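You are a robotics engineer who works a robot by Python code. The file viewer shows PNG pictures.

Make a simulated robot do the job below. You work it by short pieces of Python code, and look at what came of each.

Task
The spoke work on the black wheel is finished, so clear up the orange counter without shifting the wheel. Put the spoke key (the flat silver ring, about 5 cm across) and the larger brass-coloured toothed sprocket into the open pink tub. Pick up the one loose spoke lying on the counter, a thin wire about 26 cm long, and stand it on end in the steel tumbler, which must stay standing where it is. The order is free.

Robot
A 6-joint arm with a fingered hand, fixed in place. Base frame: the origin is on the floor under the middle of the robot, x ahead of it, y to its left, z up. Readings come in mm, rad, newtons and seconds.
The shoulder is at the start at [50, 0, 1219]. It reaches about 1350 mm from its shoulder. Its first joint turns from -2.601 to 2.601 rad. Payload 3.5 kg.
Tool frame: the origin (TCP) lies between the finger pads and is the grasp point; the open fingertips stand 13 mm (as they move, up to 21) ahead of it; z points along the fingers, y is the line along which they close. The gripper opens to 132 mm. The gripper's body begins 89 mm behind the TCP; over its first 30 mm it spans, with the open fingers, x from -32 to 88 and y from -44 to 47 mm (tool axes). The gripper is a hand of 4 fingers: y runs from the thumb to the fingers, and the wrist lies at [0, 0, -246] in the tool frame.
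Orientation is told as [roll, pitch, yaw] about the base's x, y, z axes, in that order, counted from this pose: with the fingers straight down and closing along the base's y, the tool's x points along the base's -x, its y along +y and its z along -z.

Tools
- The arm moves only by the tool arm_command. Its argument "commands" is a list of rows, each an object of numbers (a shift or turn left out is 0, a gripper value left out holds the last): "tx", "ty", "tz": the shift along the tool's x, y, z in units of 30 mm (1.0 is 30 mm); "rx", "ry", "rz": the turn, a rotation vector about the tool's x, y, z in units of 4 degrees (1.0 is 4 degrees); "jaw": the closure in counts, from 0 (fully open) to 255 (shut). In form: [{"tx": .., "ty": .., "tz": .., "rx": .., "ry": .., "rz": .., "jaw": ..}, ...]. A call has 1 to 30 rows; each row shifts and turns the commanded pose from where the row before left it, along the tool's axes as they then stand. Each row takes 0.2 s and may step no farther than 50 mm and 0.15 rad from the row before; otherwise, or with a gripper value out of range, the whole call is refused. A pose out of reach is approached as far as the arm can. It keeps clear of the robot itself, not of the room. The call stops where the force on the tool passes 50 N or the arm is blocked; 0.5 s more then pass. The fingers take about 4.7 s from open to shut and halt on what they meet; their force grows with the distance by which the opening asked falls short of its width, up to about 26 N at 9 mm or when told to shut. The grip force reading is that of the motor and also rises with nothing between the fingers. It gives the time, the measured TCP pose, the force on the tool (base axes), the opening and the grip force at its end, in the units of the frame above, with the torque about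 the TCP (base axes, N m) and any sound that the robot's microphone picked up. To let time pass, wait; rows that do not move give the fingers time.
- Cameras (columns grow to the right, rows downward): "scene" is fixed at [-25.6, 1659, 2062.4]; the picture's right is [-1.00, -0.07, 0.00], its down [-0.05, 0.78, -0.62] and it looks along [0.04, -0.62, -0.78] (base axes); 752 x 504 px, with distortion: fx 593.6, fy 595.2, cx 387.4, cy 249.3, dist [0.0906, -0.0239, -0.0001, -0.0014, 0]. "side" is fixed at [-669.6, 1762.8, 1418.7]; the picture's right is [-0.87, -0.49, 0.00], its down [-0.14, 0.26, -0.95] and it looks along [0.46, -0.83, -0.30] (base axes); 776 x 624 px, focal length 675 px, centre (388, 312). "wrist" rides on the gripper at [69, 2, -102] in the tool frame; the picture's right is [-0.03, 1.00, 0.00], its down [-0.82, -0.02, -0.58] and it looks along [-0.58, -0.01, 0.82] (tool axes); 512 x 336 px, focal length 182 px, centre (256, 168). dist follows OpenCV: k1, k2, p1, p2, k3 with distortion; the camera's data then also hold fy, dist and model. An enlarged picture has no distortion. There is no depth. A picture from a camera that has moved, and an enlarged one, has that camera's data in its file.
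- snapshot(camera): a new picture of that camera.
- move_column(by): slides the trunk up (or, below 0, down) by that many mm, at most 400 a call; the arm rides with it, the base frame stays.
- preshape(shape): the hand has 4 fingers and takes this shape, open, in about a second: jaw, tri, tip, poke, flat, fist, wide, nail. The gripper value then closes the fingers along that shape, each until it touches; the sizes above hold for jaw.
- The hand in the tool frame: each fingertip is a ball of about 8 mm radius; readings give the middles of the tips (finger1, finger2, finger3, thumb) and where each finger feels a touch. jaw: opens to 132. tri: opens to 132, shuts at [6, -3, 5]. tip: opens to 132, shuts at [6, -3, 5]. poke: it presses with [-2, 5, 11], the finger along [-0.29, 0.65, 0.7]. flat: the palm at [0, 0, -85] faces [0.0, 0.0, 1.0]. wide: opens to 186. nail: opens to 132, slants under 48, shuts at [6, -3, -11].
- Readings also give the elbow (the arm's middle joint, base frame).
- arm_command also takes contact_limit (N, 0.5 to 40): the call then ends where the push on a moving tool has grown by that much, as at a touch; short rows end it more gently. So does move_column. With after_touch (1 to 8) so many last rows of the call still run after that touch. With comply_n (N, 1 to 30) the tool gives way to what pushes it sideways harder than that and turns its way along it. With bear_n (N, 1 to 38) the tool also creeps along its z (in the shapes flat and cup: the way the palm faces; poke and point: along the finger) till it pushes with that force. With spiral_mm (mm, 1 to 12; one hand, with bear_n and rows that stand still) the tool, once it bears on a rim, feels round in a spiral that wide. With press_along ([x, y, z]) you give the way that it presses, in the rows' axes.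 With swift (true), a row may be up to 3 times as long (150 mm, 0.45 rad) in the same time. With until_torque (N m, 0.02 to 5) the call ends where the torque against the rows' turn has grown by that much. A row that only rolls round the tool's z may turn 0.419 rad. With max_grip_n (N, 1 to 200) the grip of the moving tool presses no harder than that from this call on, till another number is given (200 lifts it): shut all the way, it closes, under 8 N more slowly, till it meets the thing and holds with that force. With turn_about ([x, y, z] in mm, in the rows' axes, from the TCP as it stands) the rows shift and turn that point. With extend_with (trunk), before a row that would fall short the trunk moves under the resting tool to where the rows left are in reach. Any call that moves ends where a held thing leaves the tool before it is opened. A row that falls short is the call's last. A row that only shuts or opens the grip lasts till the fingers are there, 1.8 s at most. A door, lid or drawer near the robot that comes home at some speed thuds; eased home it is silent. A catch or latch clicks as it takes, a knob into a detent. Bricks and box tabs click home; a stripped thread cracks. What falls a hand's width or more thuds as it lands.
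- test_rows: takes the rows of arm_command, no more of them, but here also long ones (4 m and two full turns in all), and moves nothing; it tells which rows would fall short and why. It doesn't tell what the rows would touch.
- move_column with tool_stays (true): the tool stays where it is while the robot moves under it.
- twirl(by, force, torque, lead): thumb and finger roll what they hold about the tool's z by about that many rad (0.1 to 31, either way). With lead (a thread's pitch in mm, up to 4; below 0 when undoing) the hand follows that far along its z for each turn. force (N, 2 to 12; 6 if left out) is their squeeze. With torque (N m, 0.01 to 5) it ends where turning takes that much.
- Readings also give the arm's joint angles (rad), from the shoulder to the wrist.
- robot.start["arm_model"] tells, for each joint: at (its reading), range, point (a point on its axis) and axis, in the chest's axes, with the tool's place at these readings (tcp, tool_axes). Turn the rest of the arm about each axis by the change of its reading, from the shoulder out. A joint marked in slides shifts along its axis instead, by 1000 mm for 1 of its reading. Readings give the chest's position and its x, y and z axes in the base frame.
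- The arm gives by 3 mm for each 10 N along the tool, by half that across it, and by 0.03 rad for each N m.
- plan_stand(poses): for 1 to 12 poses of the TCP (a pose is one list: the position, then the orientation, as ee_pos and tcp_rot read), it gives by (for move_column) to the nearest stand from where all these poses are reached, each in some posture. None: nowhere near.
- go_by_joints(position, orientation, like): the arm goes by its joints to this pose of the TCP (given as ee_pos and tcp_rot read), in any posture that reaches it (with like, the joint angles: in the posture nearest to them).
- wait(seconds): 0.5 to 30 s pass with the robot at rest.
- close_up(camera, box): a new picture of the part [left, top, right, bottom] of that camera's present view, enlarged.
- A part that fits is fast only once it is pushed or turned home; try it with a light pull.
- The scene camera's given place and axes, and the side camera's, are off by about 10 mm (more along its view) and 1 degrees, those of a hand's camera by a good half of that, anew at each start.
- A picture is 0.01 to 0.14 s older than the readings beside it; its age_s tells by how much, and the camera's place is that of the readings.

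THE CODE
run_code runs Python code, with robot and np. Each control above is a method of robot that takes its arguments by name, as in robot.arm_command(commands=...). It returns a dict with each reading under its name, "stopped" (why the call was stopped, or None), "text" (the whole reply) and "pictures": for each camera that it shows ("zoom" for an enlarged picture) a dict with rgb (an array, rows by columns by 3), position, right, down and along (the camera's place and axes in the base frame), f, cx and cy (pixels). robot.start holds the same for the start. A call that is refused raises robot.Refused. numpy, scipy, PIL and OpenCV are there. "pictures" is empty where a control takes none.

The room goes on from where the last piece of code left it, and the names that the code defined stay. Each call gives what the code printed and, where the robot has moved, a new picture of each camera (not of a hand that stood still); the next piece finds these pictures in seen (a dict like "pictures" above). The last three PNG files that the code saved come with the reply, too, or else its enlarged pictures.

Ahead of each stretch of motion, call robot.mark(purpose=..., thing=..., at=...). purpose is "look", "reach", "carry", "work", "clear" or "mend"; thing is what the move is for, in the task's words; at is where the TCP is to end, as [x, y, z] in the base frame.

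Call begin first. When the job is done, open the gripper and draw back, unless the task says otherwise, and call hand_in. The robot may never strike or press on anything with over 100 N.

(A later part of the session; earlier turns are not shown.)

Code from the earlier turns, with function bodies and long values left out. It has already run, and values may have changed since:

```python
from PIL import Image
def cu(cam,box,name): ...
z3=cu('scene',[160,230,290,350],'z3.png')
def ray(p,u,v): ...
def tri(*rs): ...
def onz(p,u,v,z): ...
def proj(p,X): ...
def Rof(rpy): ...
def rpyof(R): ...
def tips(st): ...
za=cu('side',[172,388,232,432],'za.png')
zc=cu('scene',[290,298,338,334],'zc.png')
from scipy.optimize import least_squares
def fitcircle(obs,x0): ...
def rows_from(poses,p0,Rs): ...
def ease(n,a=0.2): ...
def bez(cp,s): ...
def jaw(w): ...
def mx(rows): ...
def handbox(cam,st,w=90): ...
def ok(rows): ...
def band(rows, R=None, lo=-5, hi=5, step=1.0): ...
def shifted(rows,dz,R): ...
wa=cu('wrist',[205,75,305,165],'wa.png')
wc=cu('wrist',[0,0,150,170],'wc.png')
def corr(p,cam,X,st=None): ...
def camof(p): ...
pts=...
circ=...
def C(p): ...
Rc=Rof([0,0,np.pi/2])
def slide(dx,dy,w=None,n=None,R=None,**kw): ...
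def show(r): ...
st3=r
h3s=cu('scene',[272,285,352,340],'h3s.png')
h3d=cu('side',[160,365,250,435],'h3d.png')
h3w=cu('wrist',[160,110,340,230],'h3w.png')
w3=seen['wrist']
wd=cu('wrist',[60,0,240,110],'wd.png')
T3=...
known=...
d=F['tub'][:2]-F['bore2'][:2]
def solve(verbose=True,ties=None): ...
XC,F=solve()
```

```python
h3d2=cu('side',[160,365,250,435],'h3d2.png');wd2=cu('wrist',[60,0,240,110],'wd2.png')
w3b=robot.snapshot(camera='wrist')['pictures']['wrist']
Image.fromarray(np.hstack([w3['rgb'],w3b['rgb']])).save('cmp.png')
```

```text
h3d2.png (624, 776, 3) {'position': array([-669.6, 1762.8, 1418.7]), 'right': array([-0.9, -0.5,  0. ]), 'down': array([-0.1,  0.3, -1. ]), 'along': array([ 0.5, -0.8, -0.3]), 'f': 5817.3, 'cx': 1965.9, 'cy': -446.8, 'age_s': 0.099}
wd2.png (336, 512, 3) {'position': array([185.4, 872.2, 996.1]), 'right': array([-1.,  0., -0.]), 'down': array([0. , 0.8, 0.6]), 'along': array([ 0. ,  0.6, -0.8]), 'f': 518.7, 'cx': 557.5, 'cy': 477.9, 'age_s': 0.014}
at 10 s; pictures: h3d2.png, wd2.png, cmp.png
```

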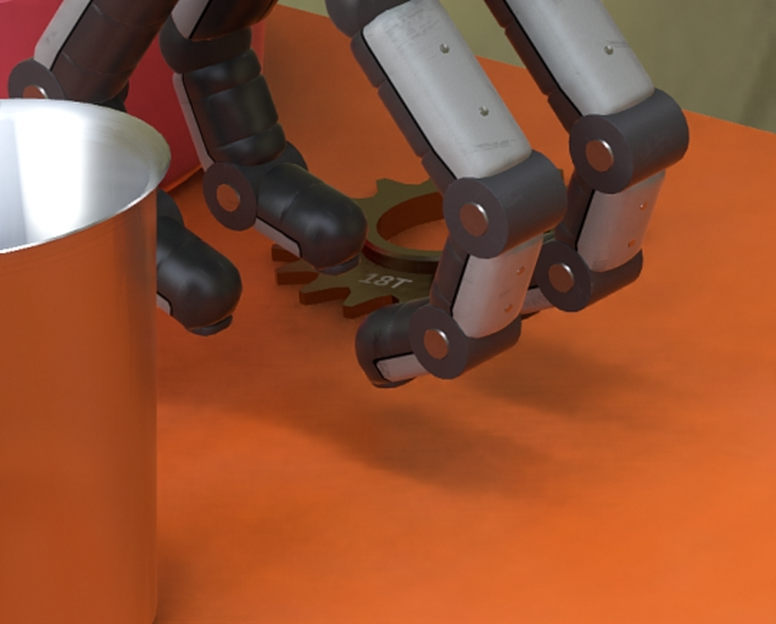

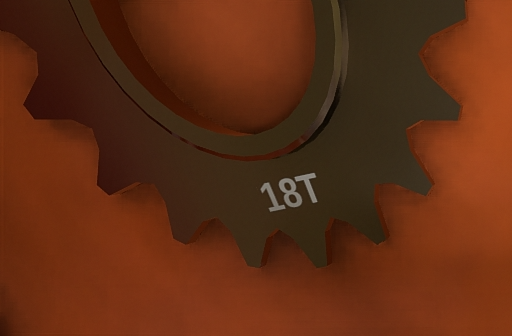

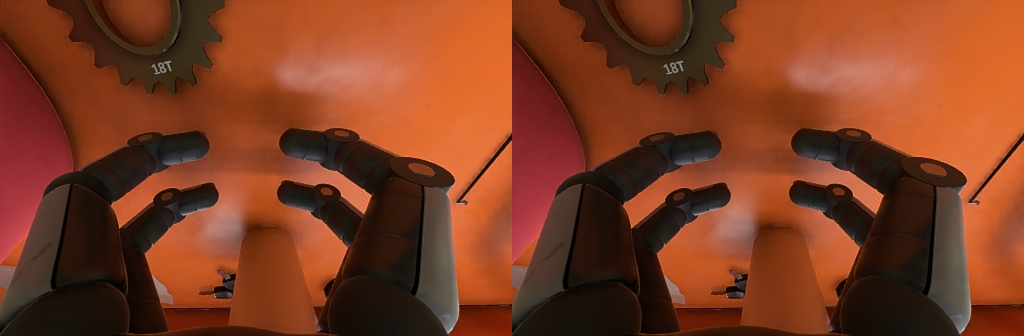

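```python
r=robot.wait(seconds=1.0);show(r);st3b=r
h3d2=cu('side',[160,365,250,435],'h3d2.png');wd2=cu('wrist',[60,0,240,110],'wd2.png')
```

```text
t: 10.7
ee_pos: [186.3, 941.7, 894.5]
tcp_rot: [-0.003, 0.003, 1.567]
force: [-0.2, 0.5, -0.3]
mean force: [-0.12, -0.24, 0.03]
ft_torque: [0.03, 0.02, -0.03]
grip_width: 38.4
gripper_force: 0.0
shape: nail
fingertips: [[17.4, 27.0, -10.7], [-18.5, 26.9, -11.8], [-18.2, -26.3, -11.1], [18.8, -27.2, -9.9]]
joint angles: [-1.428, 0.0, 0.213, 0.257, -0.003, -1.573, -1.71]
trunk travel left (down, up): [-806.0, 164.0]
chest position: [0.8, -0.7, 1141.6]
stopped None
h3d2.png (624, 776, 3) {'position': array([-669.6, 1762.8, 1418.7]), 'right': array([-0.9, -0.5,  0. ]), 'down': array([-0.1,  0.3, -1. ]), 'along': array([ 0.5, -0.8, -0.3]), 'f': 5817.3, 'cx': 1965.9, 'cy': -446.8, 'age_s': 0.1}
wd2.png (336, 512, 3) {'position': array([185.4, 872.1, 996.2]), 'right': array([-1.,  0., -0.]), 'down': array([0. , 0.8, 0.6]), 'along': array([ 0. ,  0.6, -0.8]), 'f': 518.7, 'cx': 557.5, 'cy': 477.9, 'age_s': 0.016}
at 11 s; pictures: scene, wrist, side, h3d2.png, wd2.png
```

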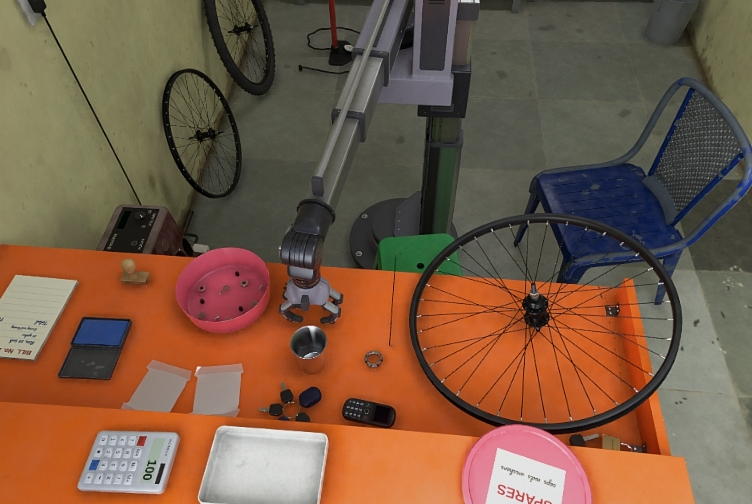

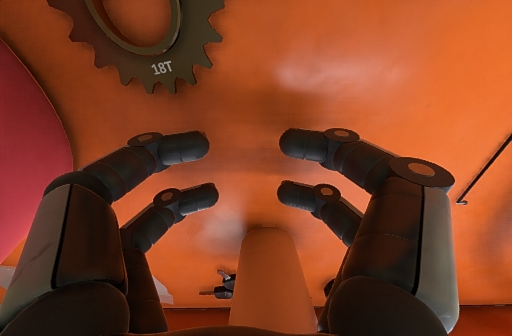

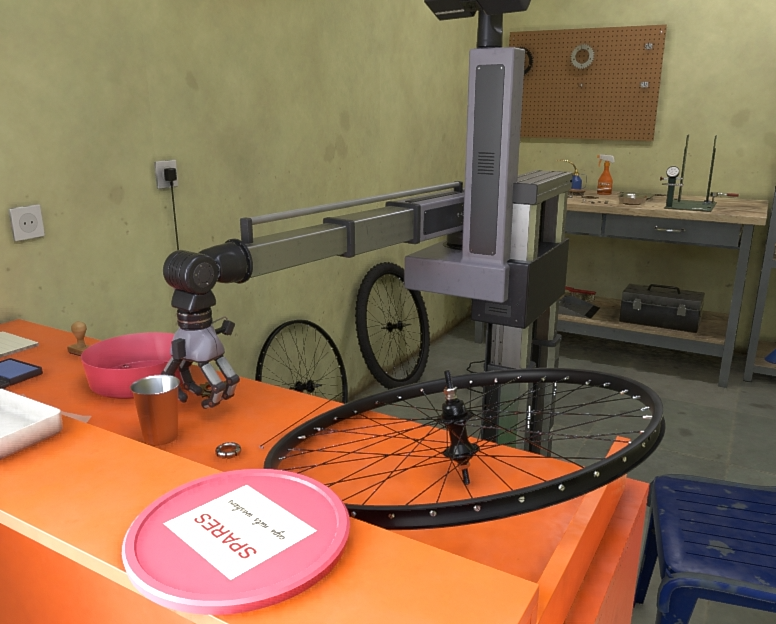

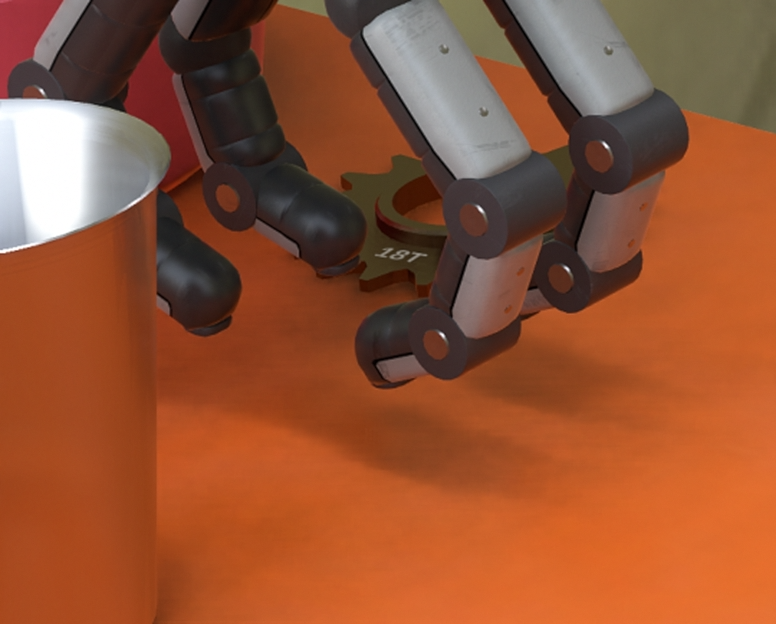

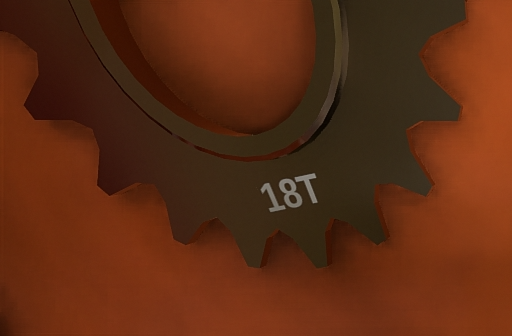

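```python
pts['18Tb']=[(h3d2,401,255),(wd2,290,191)]
circ['bore2']=([(wd2,85,0),(wd2,150,95),(wd2,245,133),(wd2,312,60),(wd2,313,0),(h3d2,391,205),(h3d2,440,224),(h3d2,425,176)],[230,866,887,17])
circ['teeth2']=(circ['teeth2'][0][:8]+[(h3d2,365,281),(h3d2,343,176)],[235,862,883,40])
XC,F=solve()
# hand outline points (tool x,y,z,radius): knuckles, distal joints, palm, side block, camera
def handpts(w):
    k=w/2+8
    L=[]
    for sx in(-18,18):
        for sy in(-1,1):
            for e in(-9,9):
                L+=[(sx+e,sy*(k+23+10),-23,2),(sx+e,sy*(k+36+10),-50,2)]
    L+=[(sx,sy,-90,2) for sx in(-35,35) for sy in(-46,46)]+[(-50,0,-95,8),(88,0,-95,10)]
    return L
sp=F['bore2'][:2]
for yaw in [90,75,60,45,30,15,0,105,120,150,180]:
    R=Rof([0,0,np.radians(yaw)]);m=1e9;m2=1e9
    for x,y,z,rad in handpts(38):
        P=np.r_[sp,880]+R@[x,y,z];c=np.linalg.norm(P[:2]-F['tub'][:2])-F['tub'][3]-rad
        if P[2]-10<F['tub'][2]: m=min(m,c)
        else: m2=min(m2,c)
    print(yaw,round(m,1),round(m2,1))
```

```text
rms 0.811749492128221
  res kscene [-0.9 -1.9]
  res kwrist [-0.8  2.2]
  res kwrist [-3.   0.9]
  res kwrist [-2.5  2.4]
  res kwrist [-0.6  2.7]
  res kwrist [ 0.9 -1.9]
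  res kwrist [ 2.4 -2.3]
  res kwrist [ 2.6 -1.4]
  res tub [-0.2 -1.1  0.1 -0.9  0.7  0.5  0.8 -0.9 -0.5 -0.4  0.7 -0.6  1.9  0.4
 -0.5]
  res teeth2 [ 0.5  0.3  0.5  0.1  0.  -0.3  0.1  0.6 -0.1 -1.9]
[-7.1  5.2  9.7] [0.15, 0.03, 0.01]
[13.7 -0.5  4.1] [-0.02, 0.19, 0.05]
[6.8 3.8 4.8] [0.07, -0.11, 0.54]
nutA [366.4 858.1 891.6]
nutB [463.3 879.1 891. ]
cap [359.2 928.  892.9]
elbow [   6.3 1000.2  881.1]
end [  6.5 740.9 880.4]
ring [  38.4 1038.4  889.4]
stamp [627.9 857.6 939.7]
ledge [-529.  1252.  1008.2]
18T [182.1 969.1 882.6]
18Tb [229.4 887.8 882.6]
bore [186.6 942.9 886.7  17. ]
tum [ 171.2 1056.   977.6   38.9]
tub [395.7 897.7 945.8 104.3]
bore2 [233.2 862.1 886.7  17. ]
teeth [186.6 942.9 882.6  40.2]
teeth2 [233.2 862.1 882.6  40.2]
90 -16.3 10.3
75 -16.6 3.6
60 -7.6 2.7
45 8.1 7.6
30 25.6 7.4
15 42.4 4.2
0 31.5 5.8
105 -13.0 17.0
120 -17.6 7.3
150 -2.6 3.2
180 31.5 -31.7
at 11 s; pictures: none, as the robot has not moved
```

```python
def clear(poses,w):
    out={}
    for n in('tub','tum'):
        m=1e9
        for q in poses:
            for x,y,z,rad in handpts(w):
                P=q[0]+q[1]@[x,y,z]
                if P[2]-12<F[n][2]: m=min(m,abs(np.linalg.norm(P[:2]-F[n][:2])-F[n][3])-rad)
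        out[n]=round(float(m),1)
    return out
def run(poses,p0,R0_,**kw):
    rows=rows_from(poses,p0,R0_)
    g=band(rows,R0_,-4,4);print('band',g,mx(rows))
    assert g
    return robot.arm_command(commands=shifted(rows,np.mean(g),R0_),**kw)
p0=np.array([186.5,942.2,894.5]);p1=np.array([233.2,862.1,894.5])
s=ease(10,0.25)
poses=[(p0+(p1-p0)*a,Rof([0,0,np.radians(90-60*a)])) for a in s]
print(clear(poses,38))
assert min(clear(poses,38).values())>12
robot.mark(purpose='reach',thing='sprocket',at=[233,862,880])
r=run(poses,p0,Rc);Rc=poses[-1][1];show(r);st4=r
h4s=cu('scene',[255,262,345,322],'h4s.png');h4d=cu('side',[165,355,255,425],'h4d.png');h4w=cu('wrist',[160,90,340,230],'h4w.png')
for t in tips(r): print(t,proj(C(h4s),t),proj(C(h4d),t),proj(C(h4w),t))
print(proj(C(h4w),F['bore2'][:3]))
```

```text
{'tub': 3.1, 'tum': 22.6}
Traceback (most recent call last):
  File "code24", line 20, in <module>
    assert min(clear(poses,38).values())>12
           ^^^^^^^^^^^^^^^^^^^^^^^^^^^^^^^^
AssertionError
at 11 s; pictures: none, as the robot has not moved
```

```python
s=ease(12,0.25)
for pw in [1,1.2,1.4,1.6]:
    poses=[(p0+(p1-p0)*np.array([a**(pw+0.3),a,a]),Rof([0,0,np.radians(90-70*a)])) for a in s]
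    print(pw,clear(poses,38),clear(poses[-1:],38))
poses=[(p0+(p1-p0)*np.array([a**1.7,a,a]),Rof([0,0,np.radians(90-70*a)])) for a in s]
assert min(clear(poses,38).values())>12
robot.mark(purpose='reach',thing='sprocket',at=[233,862,880])
r=run(poses,p0,Rc);Rc=poses[-1][1];show(r);st4=r
h4s=cu('scene',[255,262,345,322],'h4s.png');h4d=cu('side',[165,355,255,425],'h4d.png');h4w=cu('wrist',[160,90,340,230],'h4w.png')
for t in tips(r): print(t,proj(C(h4s),t),proj(C(h4d),t),proj(C(h4w),t))
print(proj(C(h4w),F['bore2'][:3]))
```

```text
1 {'tub': 9.7, 'tum': 21.3} {'tub': 36.7, 'tum': 89.5}
1.2 {'tub': 12.2, 'tum': 21.2} {'tub': 36.7, 'tum': 89.5}
1.4 {'tub': 14.3, 'tum': 21.2} {'tub': 36.7, 'tum': 89.5}
1.6 {'tub': 16.1, 'tum': 21.2} {'tub': 36.7, 'tum': 89.5}
band [-2.0, -1.0, 0.0, 1.0, 2.0] (np.float64(10.483591119327071), np.float64(0.12386123533920265))
t: 13.5
ee_pos: [232.6, 861.3, 894.7]
tcp_rot: [0.0, 0.0, 0.343]
force: [0.3, 0.1, -0.2]
ft_torque: [-0.01, -0.01, -0.01]
grip_width: 38.4
gripper_force: 0.1
shape: nail
fingertips: [[17.4, 27.0, -10.7], [-18.5, 26.9, -11.8], [-18.2, -26.3, -11.1], [18.8, -27.2, -9.9]]
joint angles: [-1.361, 0.0, 0.18, 0.222, 0.0, -1.571, -0.553]
trunk travel left (down, up): [-806.0, 164.0]
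chest position: [0.8, -0.7, 1141.6]
stopped None
h4s.png (503, 752, 3) {'position': array([ -25.6, 1659. , 2062.4]), 'right': array([-1. , -0.1,  0. ]), 'down': array([-0.1,  0.8, -0.6]), 'along': array([ 0. , -0.6, -0.8]), 'f': 4990.8, 'cx': 1107.4, 'cy': -105.6, 'age_s': 0.097}
h4d.png (624, 776, 3) {'position': array([-669.6, 1762.8, 1418.7]), 'right': array([-0.9, -0.5,  0. ]), 'down': array([-0.1,  0.3, -1. ]), 'along': array([ 0.5, -0.8, -0.3]), 'f': 5817.3, 'cx': 1922.8, 'cy': -360.5, 'age_s': 0.084}
h4w.png (336, 512, 3) {'position': array([166.6, 838.9, 994.3]), 'right': array([-0.3,  0.9, -0. ]), 'down': array([0.8, 0.3, 0.6]), 'along': array([ 0.5,  0.2, -0.8]), 'f': 437.7, 'cx': 270.4, 'cy': 187.2, 'age_s': 0.033}
[207.1 880.9 905.4] [440.5 242.1] [444.6 256.7] [362. 129.]
[241.  892.9 906.5] [314.3 268.5] [291.7 241. ] [350.6 250.5]
[258.6 842.7 905.8] [282.5 121.8] [391.5 153.7] [153.5 253.1]
[224.  829.4 904.6] [409.2  93.3] [545.3 167.6] [120.  129.2]
[251.1 158.5]
at 14 s; pictures: scene, wrist, side, h4s.png, h4d.png, h4w.png
```

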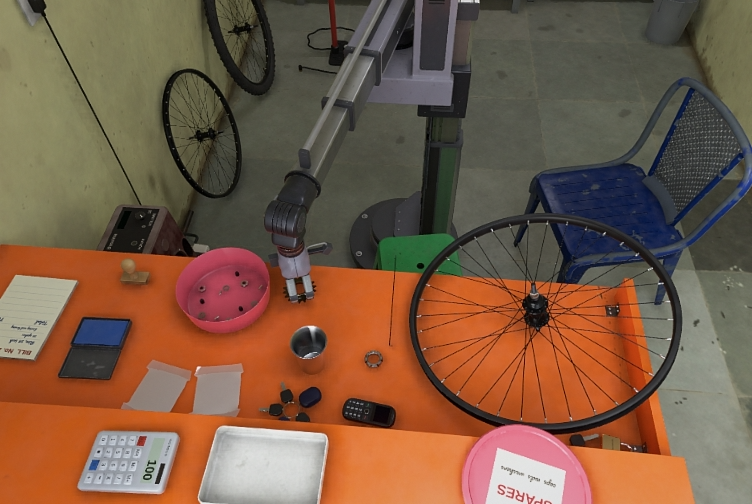

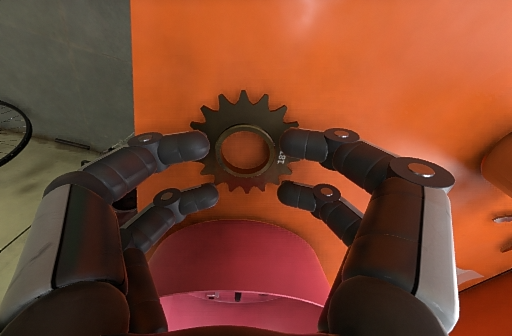

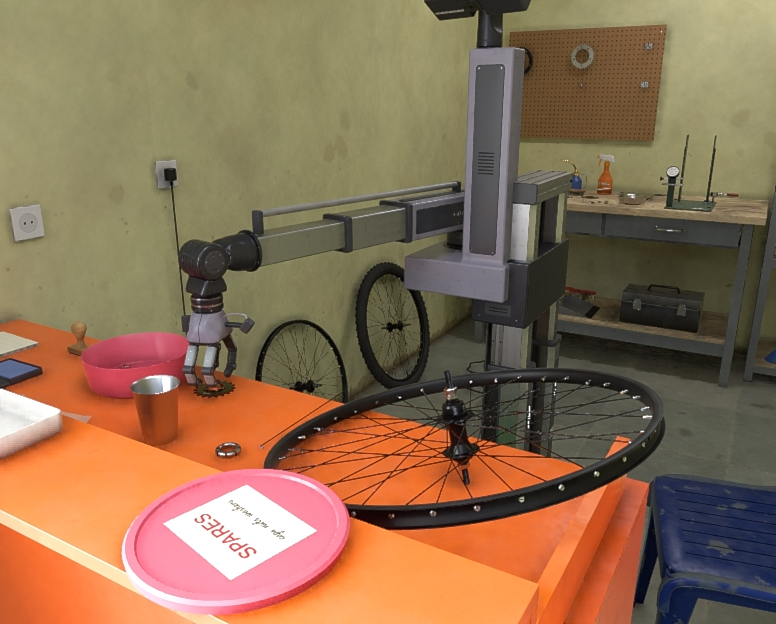

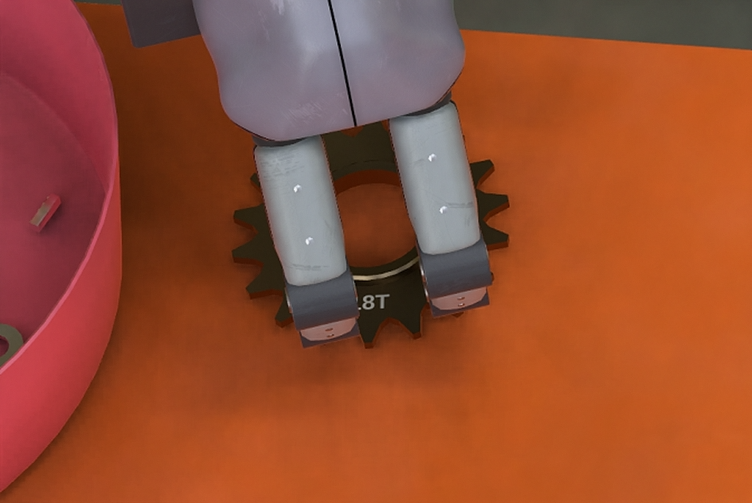

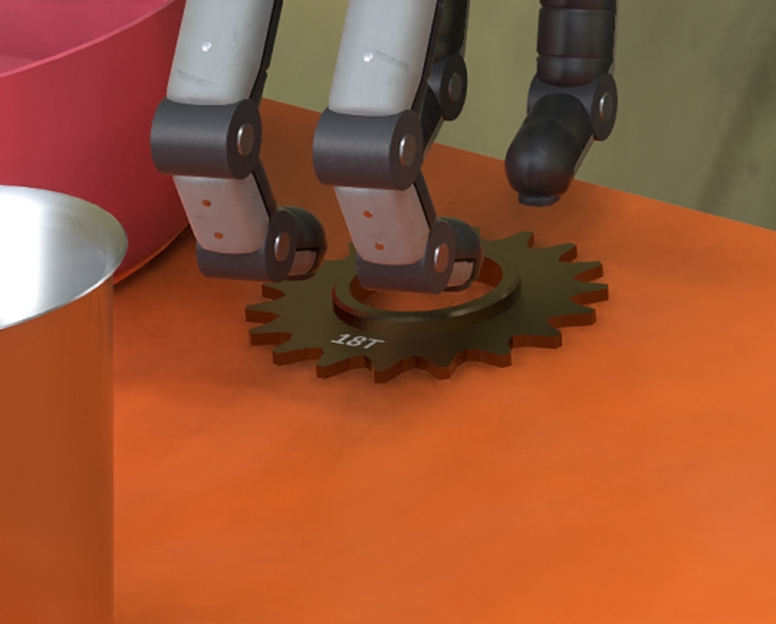

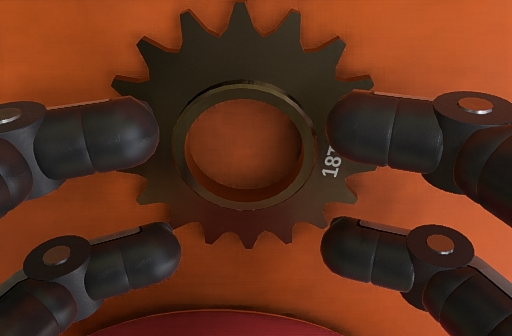

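```python
robot.mark(purpose='reach',thing='sprocket',at=[233,862,880])
r=robot.move_column(by=-18,contact_limit=3);show(r)
h5d=cu('side',[175,365,250,415],'h5d.png');h5w=cu('wrist',[160,100,340,230],'h5w.png')
```

```text
t: 15.3
ee_pos: [233.1, 861.5, 879.4]
tcp_rot: [0.0, -0.001, 0.347]
force: [1.1, 1.2, 5.4]
ft_torque: [0.0, 0.0, 0.01]
grip_width: 38.5
gripper_force: 0.0
shape: nail
fingertips: [[17.4, 27.0, -10.7], [-18.5, 26.9, -11.8], [-18.2, -26.3, -11.1], [18.0, -26.4, -10.6]]
touch: [[19.3, 23.1, -2.6], [-18.5, 22.6, -3.0], [-17.6, -21.9, -3.5], [17.4, -25.7, -3.3]]
joint angles: [-1.361, 0.0, 0.18, 0.222, 0.0, -1.571, -0.555]
trunk travel left (down, up): [-790.0, 180.0]
chest position: [-0.2, 0.0, 1124.6]
stopped: the force on the tool changed by as much as was asked; the commanded pose is now the measured one
stopped the force on the tool changed by as much as was asked; the commanded pose is now the measured one
h5d.png (624, 776, 3) {'position': array([-669.6, 1762.8, 1418.7]), 'right': array([-0.9, -0.5,  0. ]), 'down': array([-0.1,  0.3, -1. ]), 'along': array([ 0.5, -0.8, -0.3]), 'f': 6980.7, 'cx': 2203.8, 'cy': -495.0, 'age_s': 0.096}
h5w.png (336, 512, 3) {'position': array([166.3, 839. , 980.1]), 'right': array([-0.3,  0.9,  0. ]), 'down': array([0.8, 0.3, 0.6]), 'along': array([ 0.5,  0.2, -0.8]), 'f': 471.3, 'cx': 271.5, 'cy': 175.8, 'age_s': 0.045}
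at 15 s; pictures: scene, wrist, side, h5d.png, h5w.png
```

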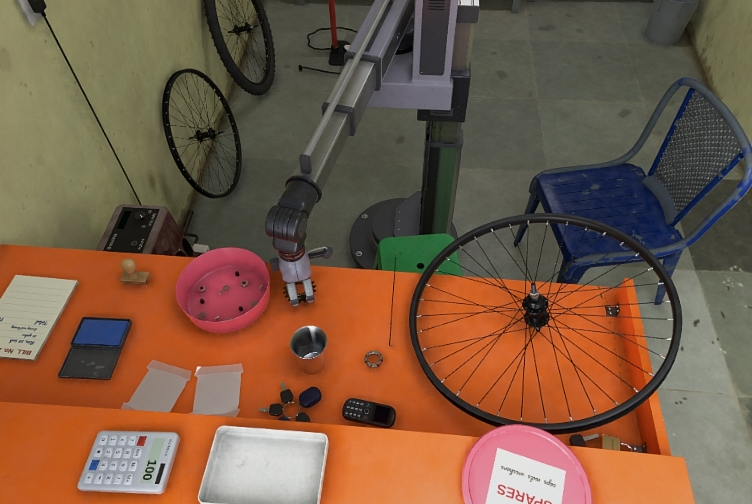

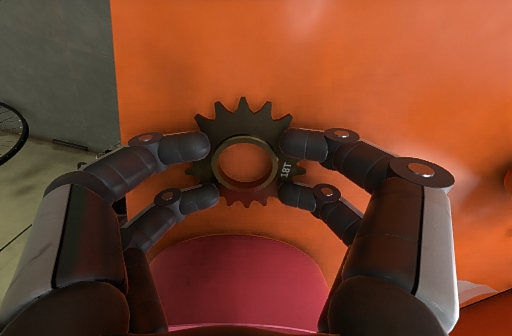

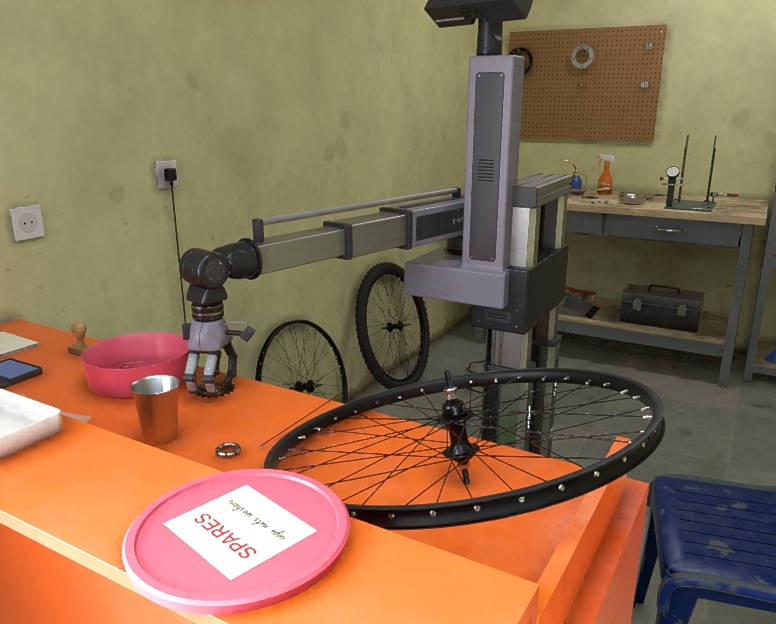

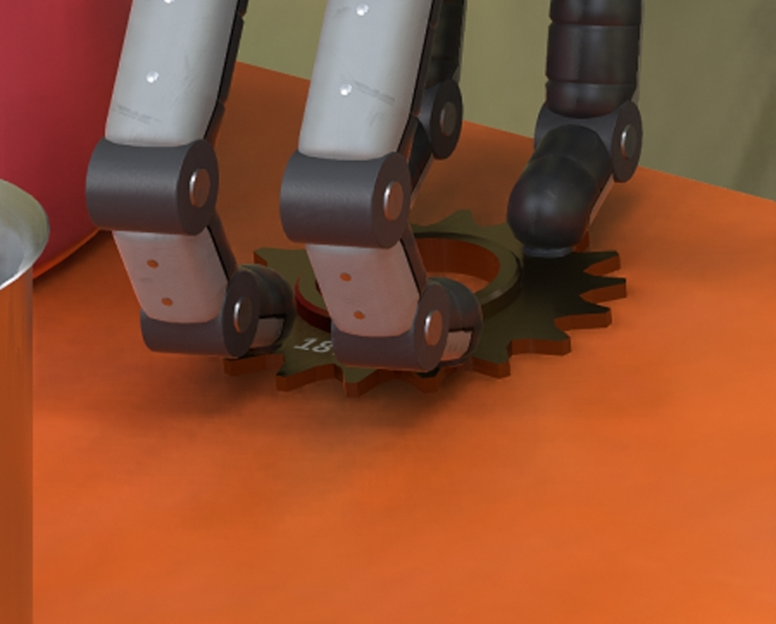

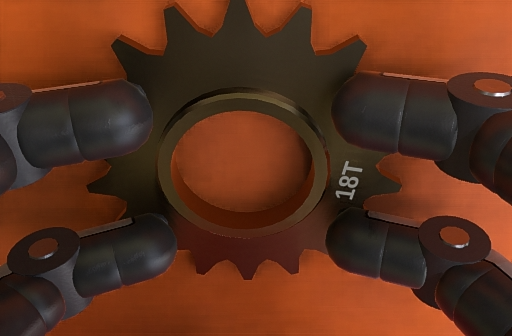

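```python
r=robot.arm_command(commands=[{'jaw':255}],max_grip_n=10);show(r)
h5d=cu('side',[175,365,250,415],'h5d.png');h5w=cu('wrist',[160,100,340,230],'h5w.png')
```

```text
t: 16.8
ee_pos: [233.1, 860.7, 878.7]
tcp_rot: [-0.001, -0.001, 0.345]
force: [0.0, 0.1, 0.2]
mean force: [-0.35, 0.69, 5.15]
ft_torque: [-0.08, 0.01, 0.02]
grip_width: 24.5
gripper_force: 9.5
shape: nail
fingertips: [[18.0, 17.2, -12.2], [-17.8, 16.8, -10.4], [-18.6, -21.2, -12.1], [18.8, -20.7, -10.6]]
touch: [[14.7, 12.0, -4.0], [-14.4, 12.7, -4.1], [-14.0, -16.6, -4.8], [13.5, -15.7, -3.7]]
joint angles: [-1.361, 0.0, 0.18, 0.222, 0.0, -1.573, -0.555]
trunk travel left (down, up): [-790.0, 180.0]
chest position: [-0.1, 0.5, 1124.5]
stopped None
h5d.png (624, 776, 3) {'position': array([-669.6, 1762.8, 1418.7]), 'right': array([-0.9, -0.5,  0. ]), 'down': array([-0.1,  0.3, -1. ]), 'along': array([ 0.5, -0.8, -0.3]), 'f': 6980.7, 'cx': 2203.8, 'cy': -495.0, 'age_s': 0.065}
h5w.png (336, 512, 3) {'position': array([166.2, 839.2, 979.6]), 'right': array([-0.3,  0.9, -0. ]), 'down': array([0.8, 0.3, 0.6]), 'along': array([ 0.5,  0.2, -0.8]), 'f': 471.3, 'cx': 271.5, 'cy': 175.8, 'age_s': 0.014}
at 17 s; pictures: scene, wrist, side, h5d.png, h5w.png
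```

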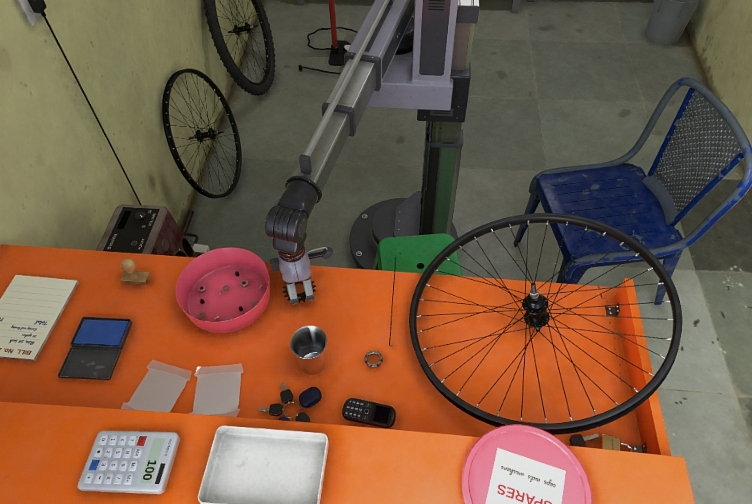

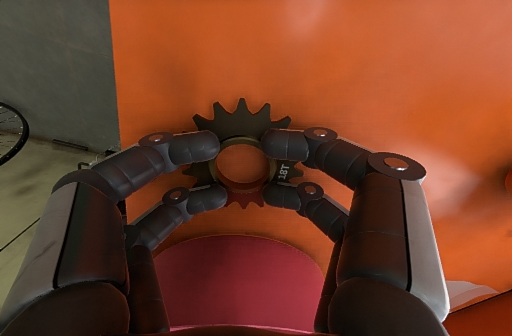

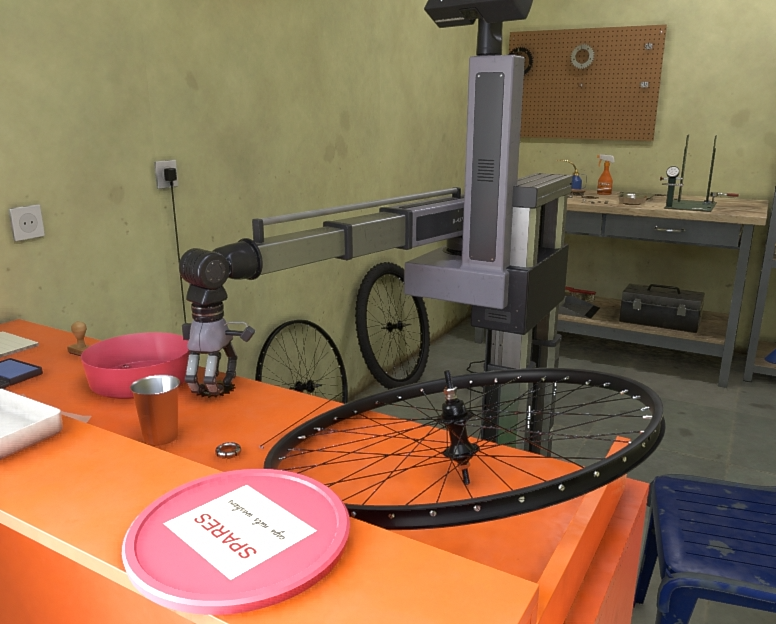

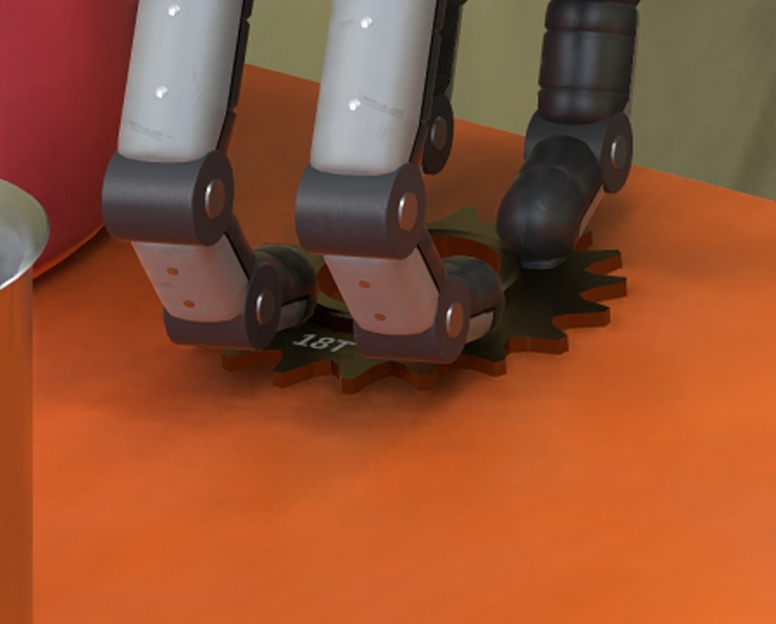

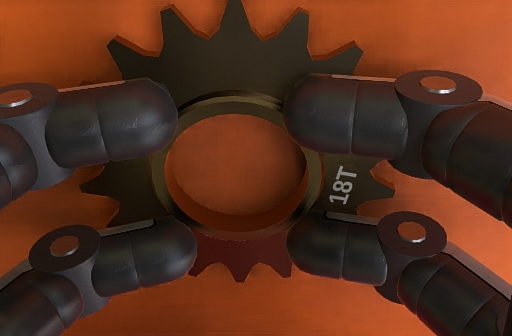

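```python
robot.mark(purpose='carry',thing='sprocket',at=[410,895,886])
r=robot.move_column(by=12,contact_limit=15);show(r)
if r['grip_width']>20 and r.get('touch') and sum(t is not None for t in r['touch'])>=3:
    r=robot.move_column(by=73);show(r)
h6d=cu('side',[165,325,260,415],'h6d.png');h6s=cu('scene',[160,230,290,350],'h6s.png')
```

```text
t: 18.1
ee_pos: [232.5, 861.2, 891.2]
tcp_rot: [0.0, -0.001, 0.345]
force: [-0.2, 0.7, -0.7]
ft_torque: [0.0, -0.03, -0.03]
grip_width: 23.6
gripper_force: 10.3
shape: nail
fingertips: [[18.0, 17.2, -12.2], [-17.8, 16.8, -10.4], [-18.6, -21.2, -12.1], [18.8, -20.7, -10.6]]
touch: [[14.8, 12.2, -4.1], [-14.2, 12.2, -4.1], [-14.3, -15.9, -5.0], [14.6, -16.4, -4.5]]
joint angles: [-1.361, 0.0, 0.18, 0.22, 0.0, -1.571, -0.555]
trunk travel left (down, up): [-802.0, 168.0]
chest position: [0.9, 0.3, 1138.0]
stopped None
t: 19.5
ee_pos: [233.0, 862.2, 963.1]
tcp_rot: [0.0, -0.001, 0.345]
force: [0.3, 0.8, -0.7]
ft_torque: [-0.01, 0.0, 0.02]
grip_width: 23.6
gripper_force: 10.3
shape: nail
fingertips: [[18.0, 17.2, -12.2], [-17.8, 16.8, -10.4], [-18.6, -21.2, -12.1], [18.8, -20.7, -10.6]]
touch: [[14.1, 12.2, -3.3], [-14.7, 12.0, -2.7], [-14.0, -15.9, -5.8], [13.9, -16.4, -4.1]]
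joint angles: [-1.361, 0.0, 0.18, 0.22, 0.0, -1.571, -0.555]
trunk travel left (down, up): [-875.0, 95.0]
chest position: [0.0, 0.8, 1212.0]
stopped None
h6d.png (624, 776, 3) {'position': array([-669.6, 1762.8, 1418.7]), 'right': array([-0.9, -0.5,  0. ]), 'down': array([-0.1,  0.3, -1. ]), 'along': array([ 0.5, -0.8, -0.3]), 'f': 4677.8, 'cx': 1604.8, 'cy': -90.1, 'age_s': 0.072}
h6s.png (503, 752, 3) {'position': array([ -25.6, 1659. , 2062.4]), 'right': array([-1. , -0.1,  0. ]), 'down': array([-0.1,  0.8, -0.6]), 'along': array([ 0. , -0.6, -0.8]), 'f': 2508.8, 'cx': 1054.4, 'cy': 81.2, 'age_s': 0.085}
at 19 s; pictures: scene, wrist, side, h6d.png, h6s.png
```

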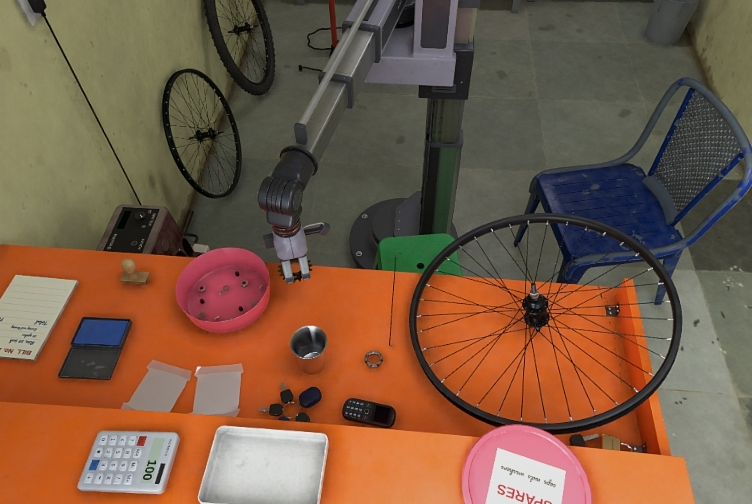

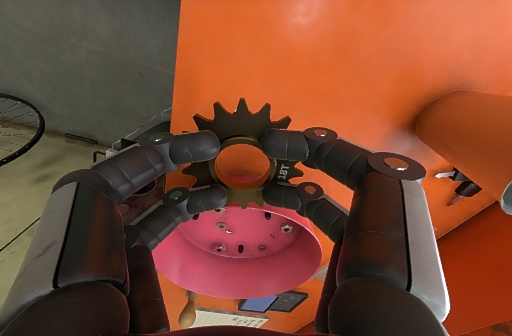

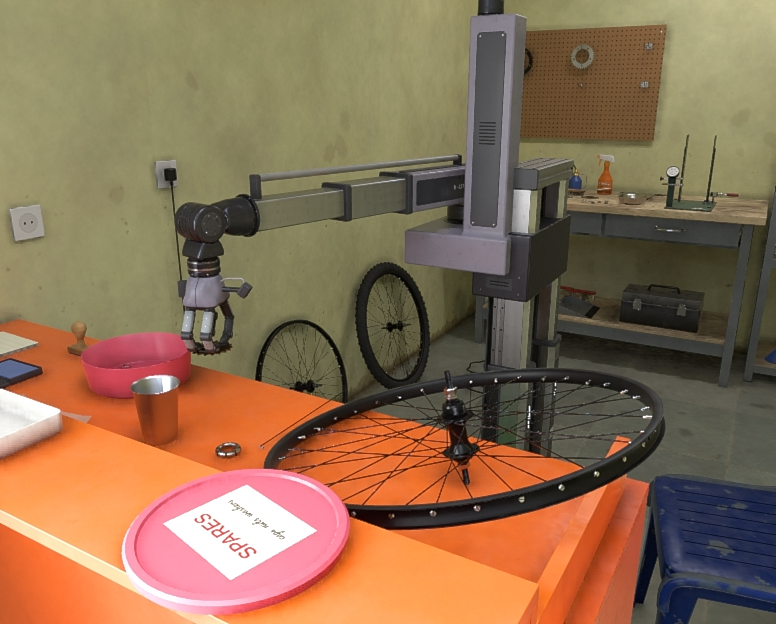

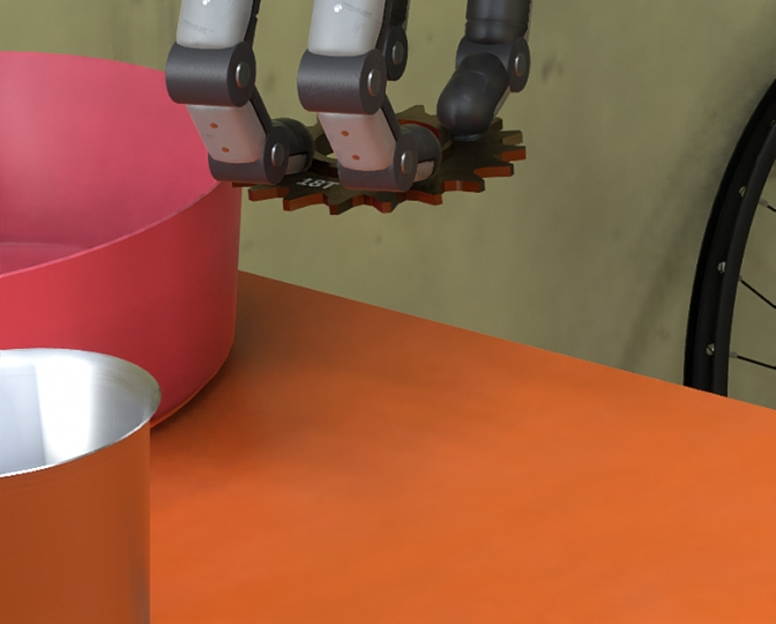

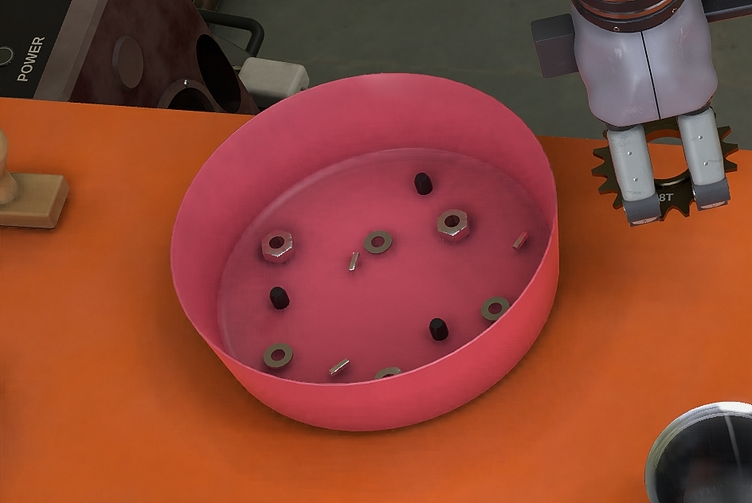

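```python
w6=seen['wrist'];w6z=cu('wrist',[160,195,330,300],'w6z.png')
tall=[onz(C(z3),u,v,891)[:2] for u,v in [(423,180),(278,293),(438,324),(277,243),(452,221)]]+[onz(C(wc),170,299,891)[:2]]
low=[onz(C(z3),u,v,884)[:2] for u,v in [(378,241),(353,262),(520,241),(496,308),(278,355),(340,366),(388,377)]]+[onz(C(wc),115,282,884)[:2]]
print(np.array(tall));print(np.array(low))
best=[]
for x in range(350,450,2):
    for y in range(850,950,2):
        c=np.array([x,y]);best.append((min(np.linalg.norm(c-t) for t in tall),x,y,np.linalg.norm(c-F['tub'][:2])))
best=[b for b in best if b[3]<45];best.sort(reverse=True);print(best[:5])
```

```text
w6z.png (336, 512, 3) {'position': array([ 167. ,  839.2, 1065.7]), 'right': array([-0.3,  0.9,  0. ]), 'down': array([0.8, 0.3, 0.6]), 'along': array([ 0.5,  0.2, -0.8]), 'f': 549.2, 'cx': 289.1, 'cy': -71.4, 'age_s': 0.02}
[[389.9 829.6]
 [453.9 912.6]
 [359.6 927.1]
 [463.3 879.1]
 [366.9 857.3]
 [378.4 965.4]]
[[408.6 869.2]
 [419.5 884.5]
 [327.2 863.8]
 [331.7 910. ]
 [446.2 948.7]
 [410.1 953.5]
 [381.9 958.8]
 [411.5 956.9]]
[(np.float64(52.606077936908804), 404, 896, np.float64(8.456944260126118)), (np.float64(52.26791550811722), 402, 896, np.float64(6.509119646077044)), (np.float64(52.20889225820002), 404, 894, np.float64(9.069251433593534)), (np.float64(52.1618603295357), 406, 892, np.float64(11.753042353558104)), (np.float64(52.00823456742095), 404, 898, np.float64(8.29388273801974))]
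at 19 s; pictures: w6z.png
```

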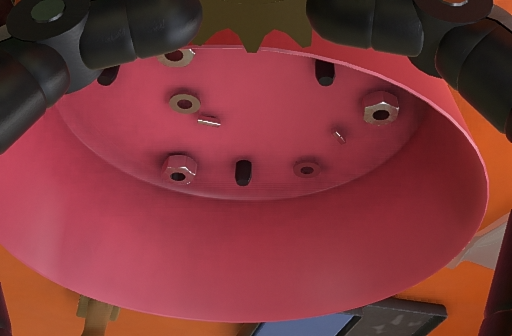

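```python
Rc=Rof([0,0,0.345])
robot.mark(purpose='carry',thing='sprocket',at=[402,901,886])
r=slide(402-233,901-862,n=11);show(r)
if r['grip_width']>20 and r['stopped'] is None and abs(r['ee_pos'][0]-402)<4:
    r=robot.move_column(by=-62);show(r)
    r=robot.move_column(by=-19,contact_limit=2);show(r)
h7s=cu('scene',[160,230,290,350],'h7s.png')
```

```text
band [-1.0, 0.0, 1.0, 2.0]
t: 22.0
ee_pos: [401.6, 901.3, 964.6]
tcp_rot: [0.0, -0.001, 0.345]
force: [-1.3, -0.9, -0.7]
ft_torque: [-0.01, 0.01, 0.02]
grip_width: 22.4
gripper_force: 9.9
shape: nail
fingertips: [[17.6, 17.0, -11.6], [-17.8, 16.8, -10.4], [-18.6, -21.2, -12.1], [18.8, -20.7, -10.6]]
touch: [[13.8, 12.0, -3.9], [-14.2, 12.1, -3.7], [-13.7, -15.6, -5.2], [13.5, -15.8, -4.5]]
joint angles: [-1.199, 0.0, 0.223, 0.264, 0.0, -1.571, -0.719]
trunk travel left (down, up): [-875.0, 95.0]
chest position: [0.1, 0.7, 1212.0]
stopped None
t: 23.1
ee_pos: [401.9, 901.0, 901.4]
tcp_rot: [0.0, -0.001, 0.345]
force: [-0.7, 0.1, -1.6]
ft_torque: [-0.01, 0.01, 0.02]
grip_width: 22.4
gripper_force: 10.1
shape: nail
fingertips: [[17.6, 17.0, -11.6], [-17.8, 16.8, -10.4], [-18.6, -21.2, -12.1], [18.8, -20.7, -10.6]]
touch: [[13.7, 12.1, -3.9], [-14.0, 12.1, -4.2], [-13.1, -16.6, -5.4], [14.0, -15.6, -4.2]]
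joint angles: [-1.199, 0.0, 0.223, 0.264, 0.0, -1.571, -0.719]
trunk travel left (down, up): [-813.0, 157.0]
chest position: [0.6, 0.3, 1148.8]
stopped None
t: 24.9
ee_pos: [401.3, 900.9, 886.7]
tcp_rot: [-0.001, -0.003, 0.345]
force: [0.2, 0.2, -0.9]
ft_torque: [-0.03, -0.01, 0.0]
grip_width: 22.6
gripper_force: 10.0
shape: nail
fingertips: [[17.6, 17.0, -11.6], [-17.8, 16.8, -10.4], [-18.7, -20.7, -12.4], [18.9, -20.2, -11.2]]
touch: [[13.8, 12.0, -2.3], [-15.7, 11.6, -5.1], [-14.9, -15.8, -5.1], [14.3, -15.9, -4.0]]
joint angles: [-1.199, 0.0, 0.225, 0.264, -0.002, -1.571, -0.719]
trunk travel left (down, up): [-797.0, 173.0]
chest position: [-0.1, 0.0, 1130.9]
stopped: the force on the tool changed by as much as was asked; the commanded pose is now the measured one
stopped the force on the tool changed by as much as was asked; the commanded pose is now the measured one
h7s.png (503, 752, 3) {'position': array([ -25.6, 1659. , 2062.4]), 'right': array([-1. , -0.1,  0. ]), 'down': array([-0.1,  0.8, -0.6]), 'along': array([ 0. , -0.6, -0.8]), 'f': 2508.8, 'cx': 1054.4, 'cy': 81.2, 'age_s': 0.056}
at 25 s; pictures: scene, wrist, side, h7s.png
```

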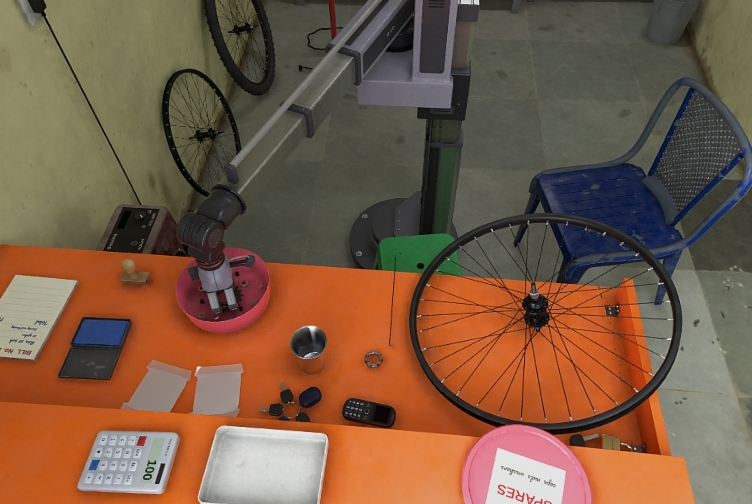

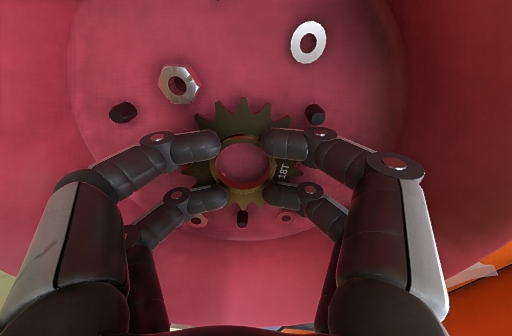

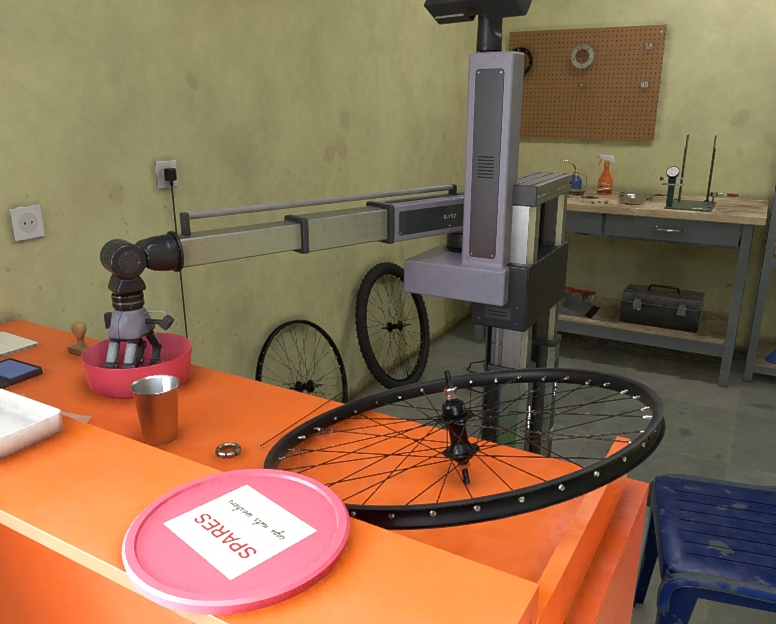

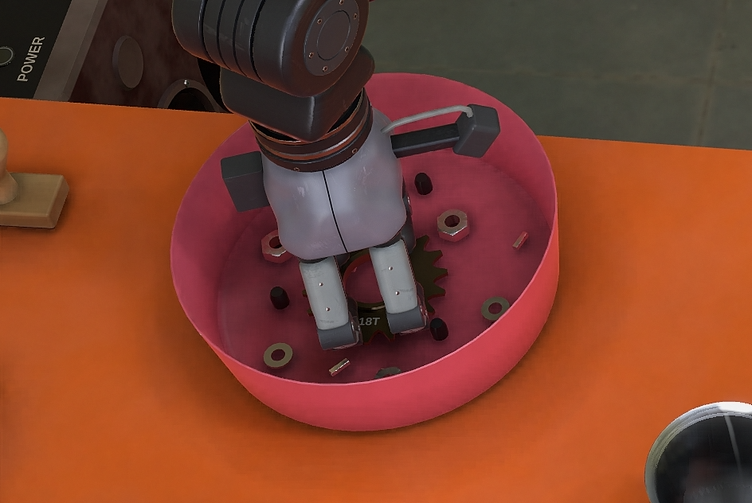

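```python
robot.mark(purpose='clear',thing='sprocket',at=[402,901,995])
r=robot.arm_command(commands=[{'jaw':jaw(44)}]);show(r)
r=robot.move_column(by=111);show(r)
robot.mark(purpose='reach',thing='spoke key',at=[38,1038,877])
p=r['ee_pos']
r=slide(38.4-p[0],1038.4-p[1],n=13);show(r);st8=r
h8s=cu('scene',[160,230,290,350],'h8s.png');h8w=cu('wrist',[190,60,320,170],'h8w.png');h8d=cu('side',[160,330,300,470],'h8d.png')
print(proj(C(h8w),F['ring']))
for t in tips(r): print(t,proj(C(h8d),t))
```

```text
t: 26.4
ee_pos: [401.3, 900.6, 886.8]
tcp_rot: [-0.001, -0.003, 0.345]
force: [-0.1, -0.1, 0.7]
mean force: [0.0, 0.46, 0.64]
ft_torque: [-0.01, 0.03, 0.01]
grip_width: 41.0
gripper_force: 5.6
shape: nail
fingertips: [[18.3, 26.1, -12.0], [-17.6, 26.8, -11.4], [-18.6, -27.0, -12.3], [19.0, -30.1, -10.1]]
touch: [-, -, -, [13.8, -25.5, -1.8]]
joint angles: [-1.199, 0.0, 0.225, 0.264, -0.003, -1.573, -0.717]
trunk travel left (down, up): [-797.0, 173.0]
chest position: [-0.1, -0.2, 1130.9]
stopped None
t: 28.2
ee_pos: [401.6, 901.9, 998.2]
tcp_rot: [0.0, -0.001, 0.345]
force: [-0.1, 0.9, 0.6]
ft_torque: [0.01, 0.03, -0.01]
grip_width: 42.3
gripper_force: 0.0
shape: nail
fingertips: [[18.1, 30.5, -10.5], [-17.8, 30.1, -11.8], [-18.3, -28.9, -11.2], [18.9, -30.1, -11.7]]
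joint angles: [-1.199, 0.0, 0.225, 0.264, 0.0, -1.571, -0.719]
trunk travel left (down, up): [-908.0, 62.0]
chest position: [-0.1, 0.5, 1244.1]
stopped None
band [-1.0, 0.0, 1.0, 2.0]
t: 31.3
ee_pos: [40.3, 1035.7, 995.1]
tcp_rot: [-0.001, -0.003, 0.345]
force: [0.0, 0.0, 0.4]
ft_torque: [0.01, 0.02, 0.01]
grip_width: 42.3
gripper_force: 0.1
shape: nail
fingertips: [[18.1, 30.5, -10.5], [-17.8, 30.1, -11.8], [-18.3, -28.9, -11.2], [18.9, -30.1, -11.7]]
joint angles: [-1.581, 0.0, 0.262, 0.297, -0.002, -1.571, -0.335]
trunk travel left (down, up): [-908.0, 62.0]
chest position: [-0.1, 0.4, 1244.1]
stopped None
h8s.png (503, 752, 3) {'position': array([ -25.6, 1659. , 2062.4]), 'right': array([-1. , -0.1,  0. ]), 'down': array([-0.1,  0.8, -0.6]), 'along': array([ 0. , -0.6, -0.8]), 'f': 2508.8, 'cx': 1054.4, 'cy': 81.2, 'age_s': 0.071}
h8w.png (336, 512, 3) {'position': array([ -26.3, 1015.2, 1096.8]), 'right': array([-0.3,  0.9, -0. ]), 'down': array([0.8, 0.3, 0.6]), 'along': array([ 0.6,  0.2, -0.8]), 'f': 557.0, 'cx': 259.1, 'cy': 329.9, 'age_s': 0.039}
h8d.png (624, 776, 3) {'position': array([-669.6, 1762.8, 1418.7]), 'right': array([-0.9, -0.5,  0. ]), 'down': array([-0.1,  0.3, -1. ]), 'along': array([ 0.5, -0.8, -0.3]), 'f': 3007.2, 'cx': 1092.2, 'cy': -80.2, 'age_s': 0.057}
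[244.7 145.3]
[  12.9 1058.3 1005.5] [374.6 261.7]
[  46.8 1070.  1006.9] [274.9 250.2]
[  67.3 1014.7 1006.4] [342.1 186.2]
[  32.7 1001.  1006.8] [441.7 190.7]
at 31 s; pictures: scene, wrist, side, h8s.png, h8w.png, h8d.png
```

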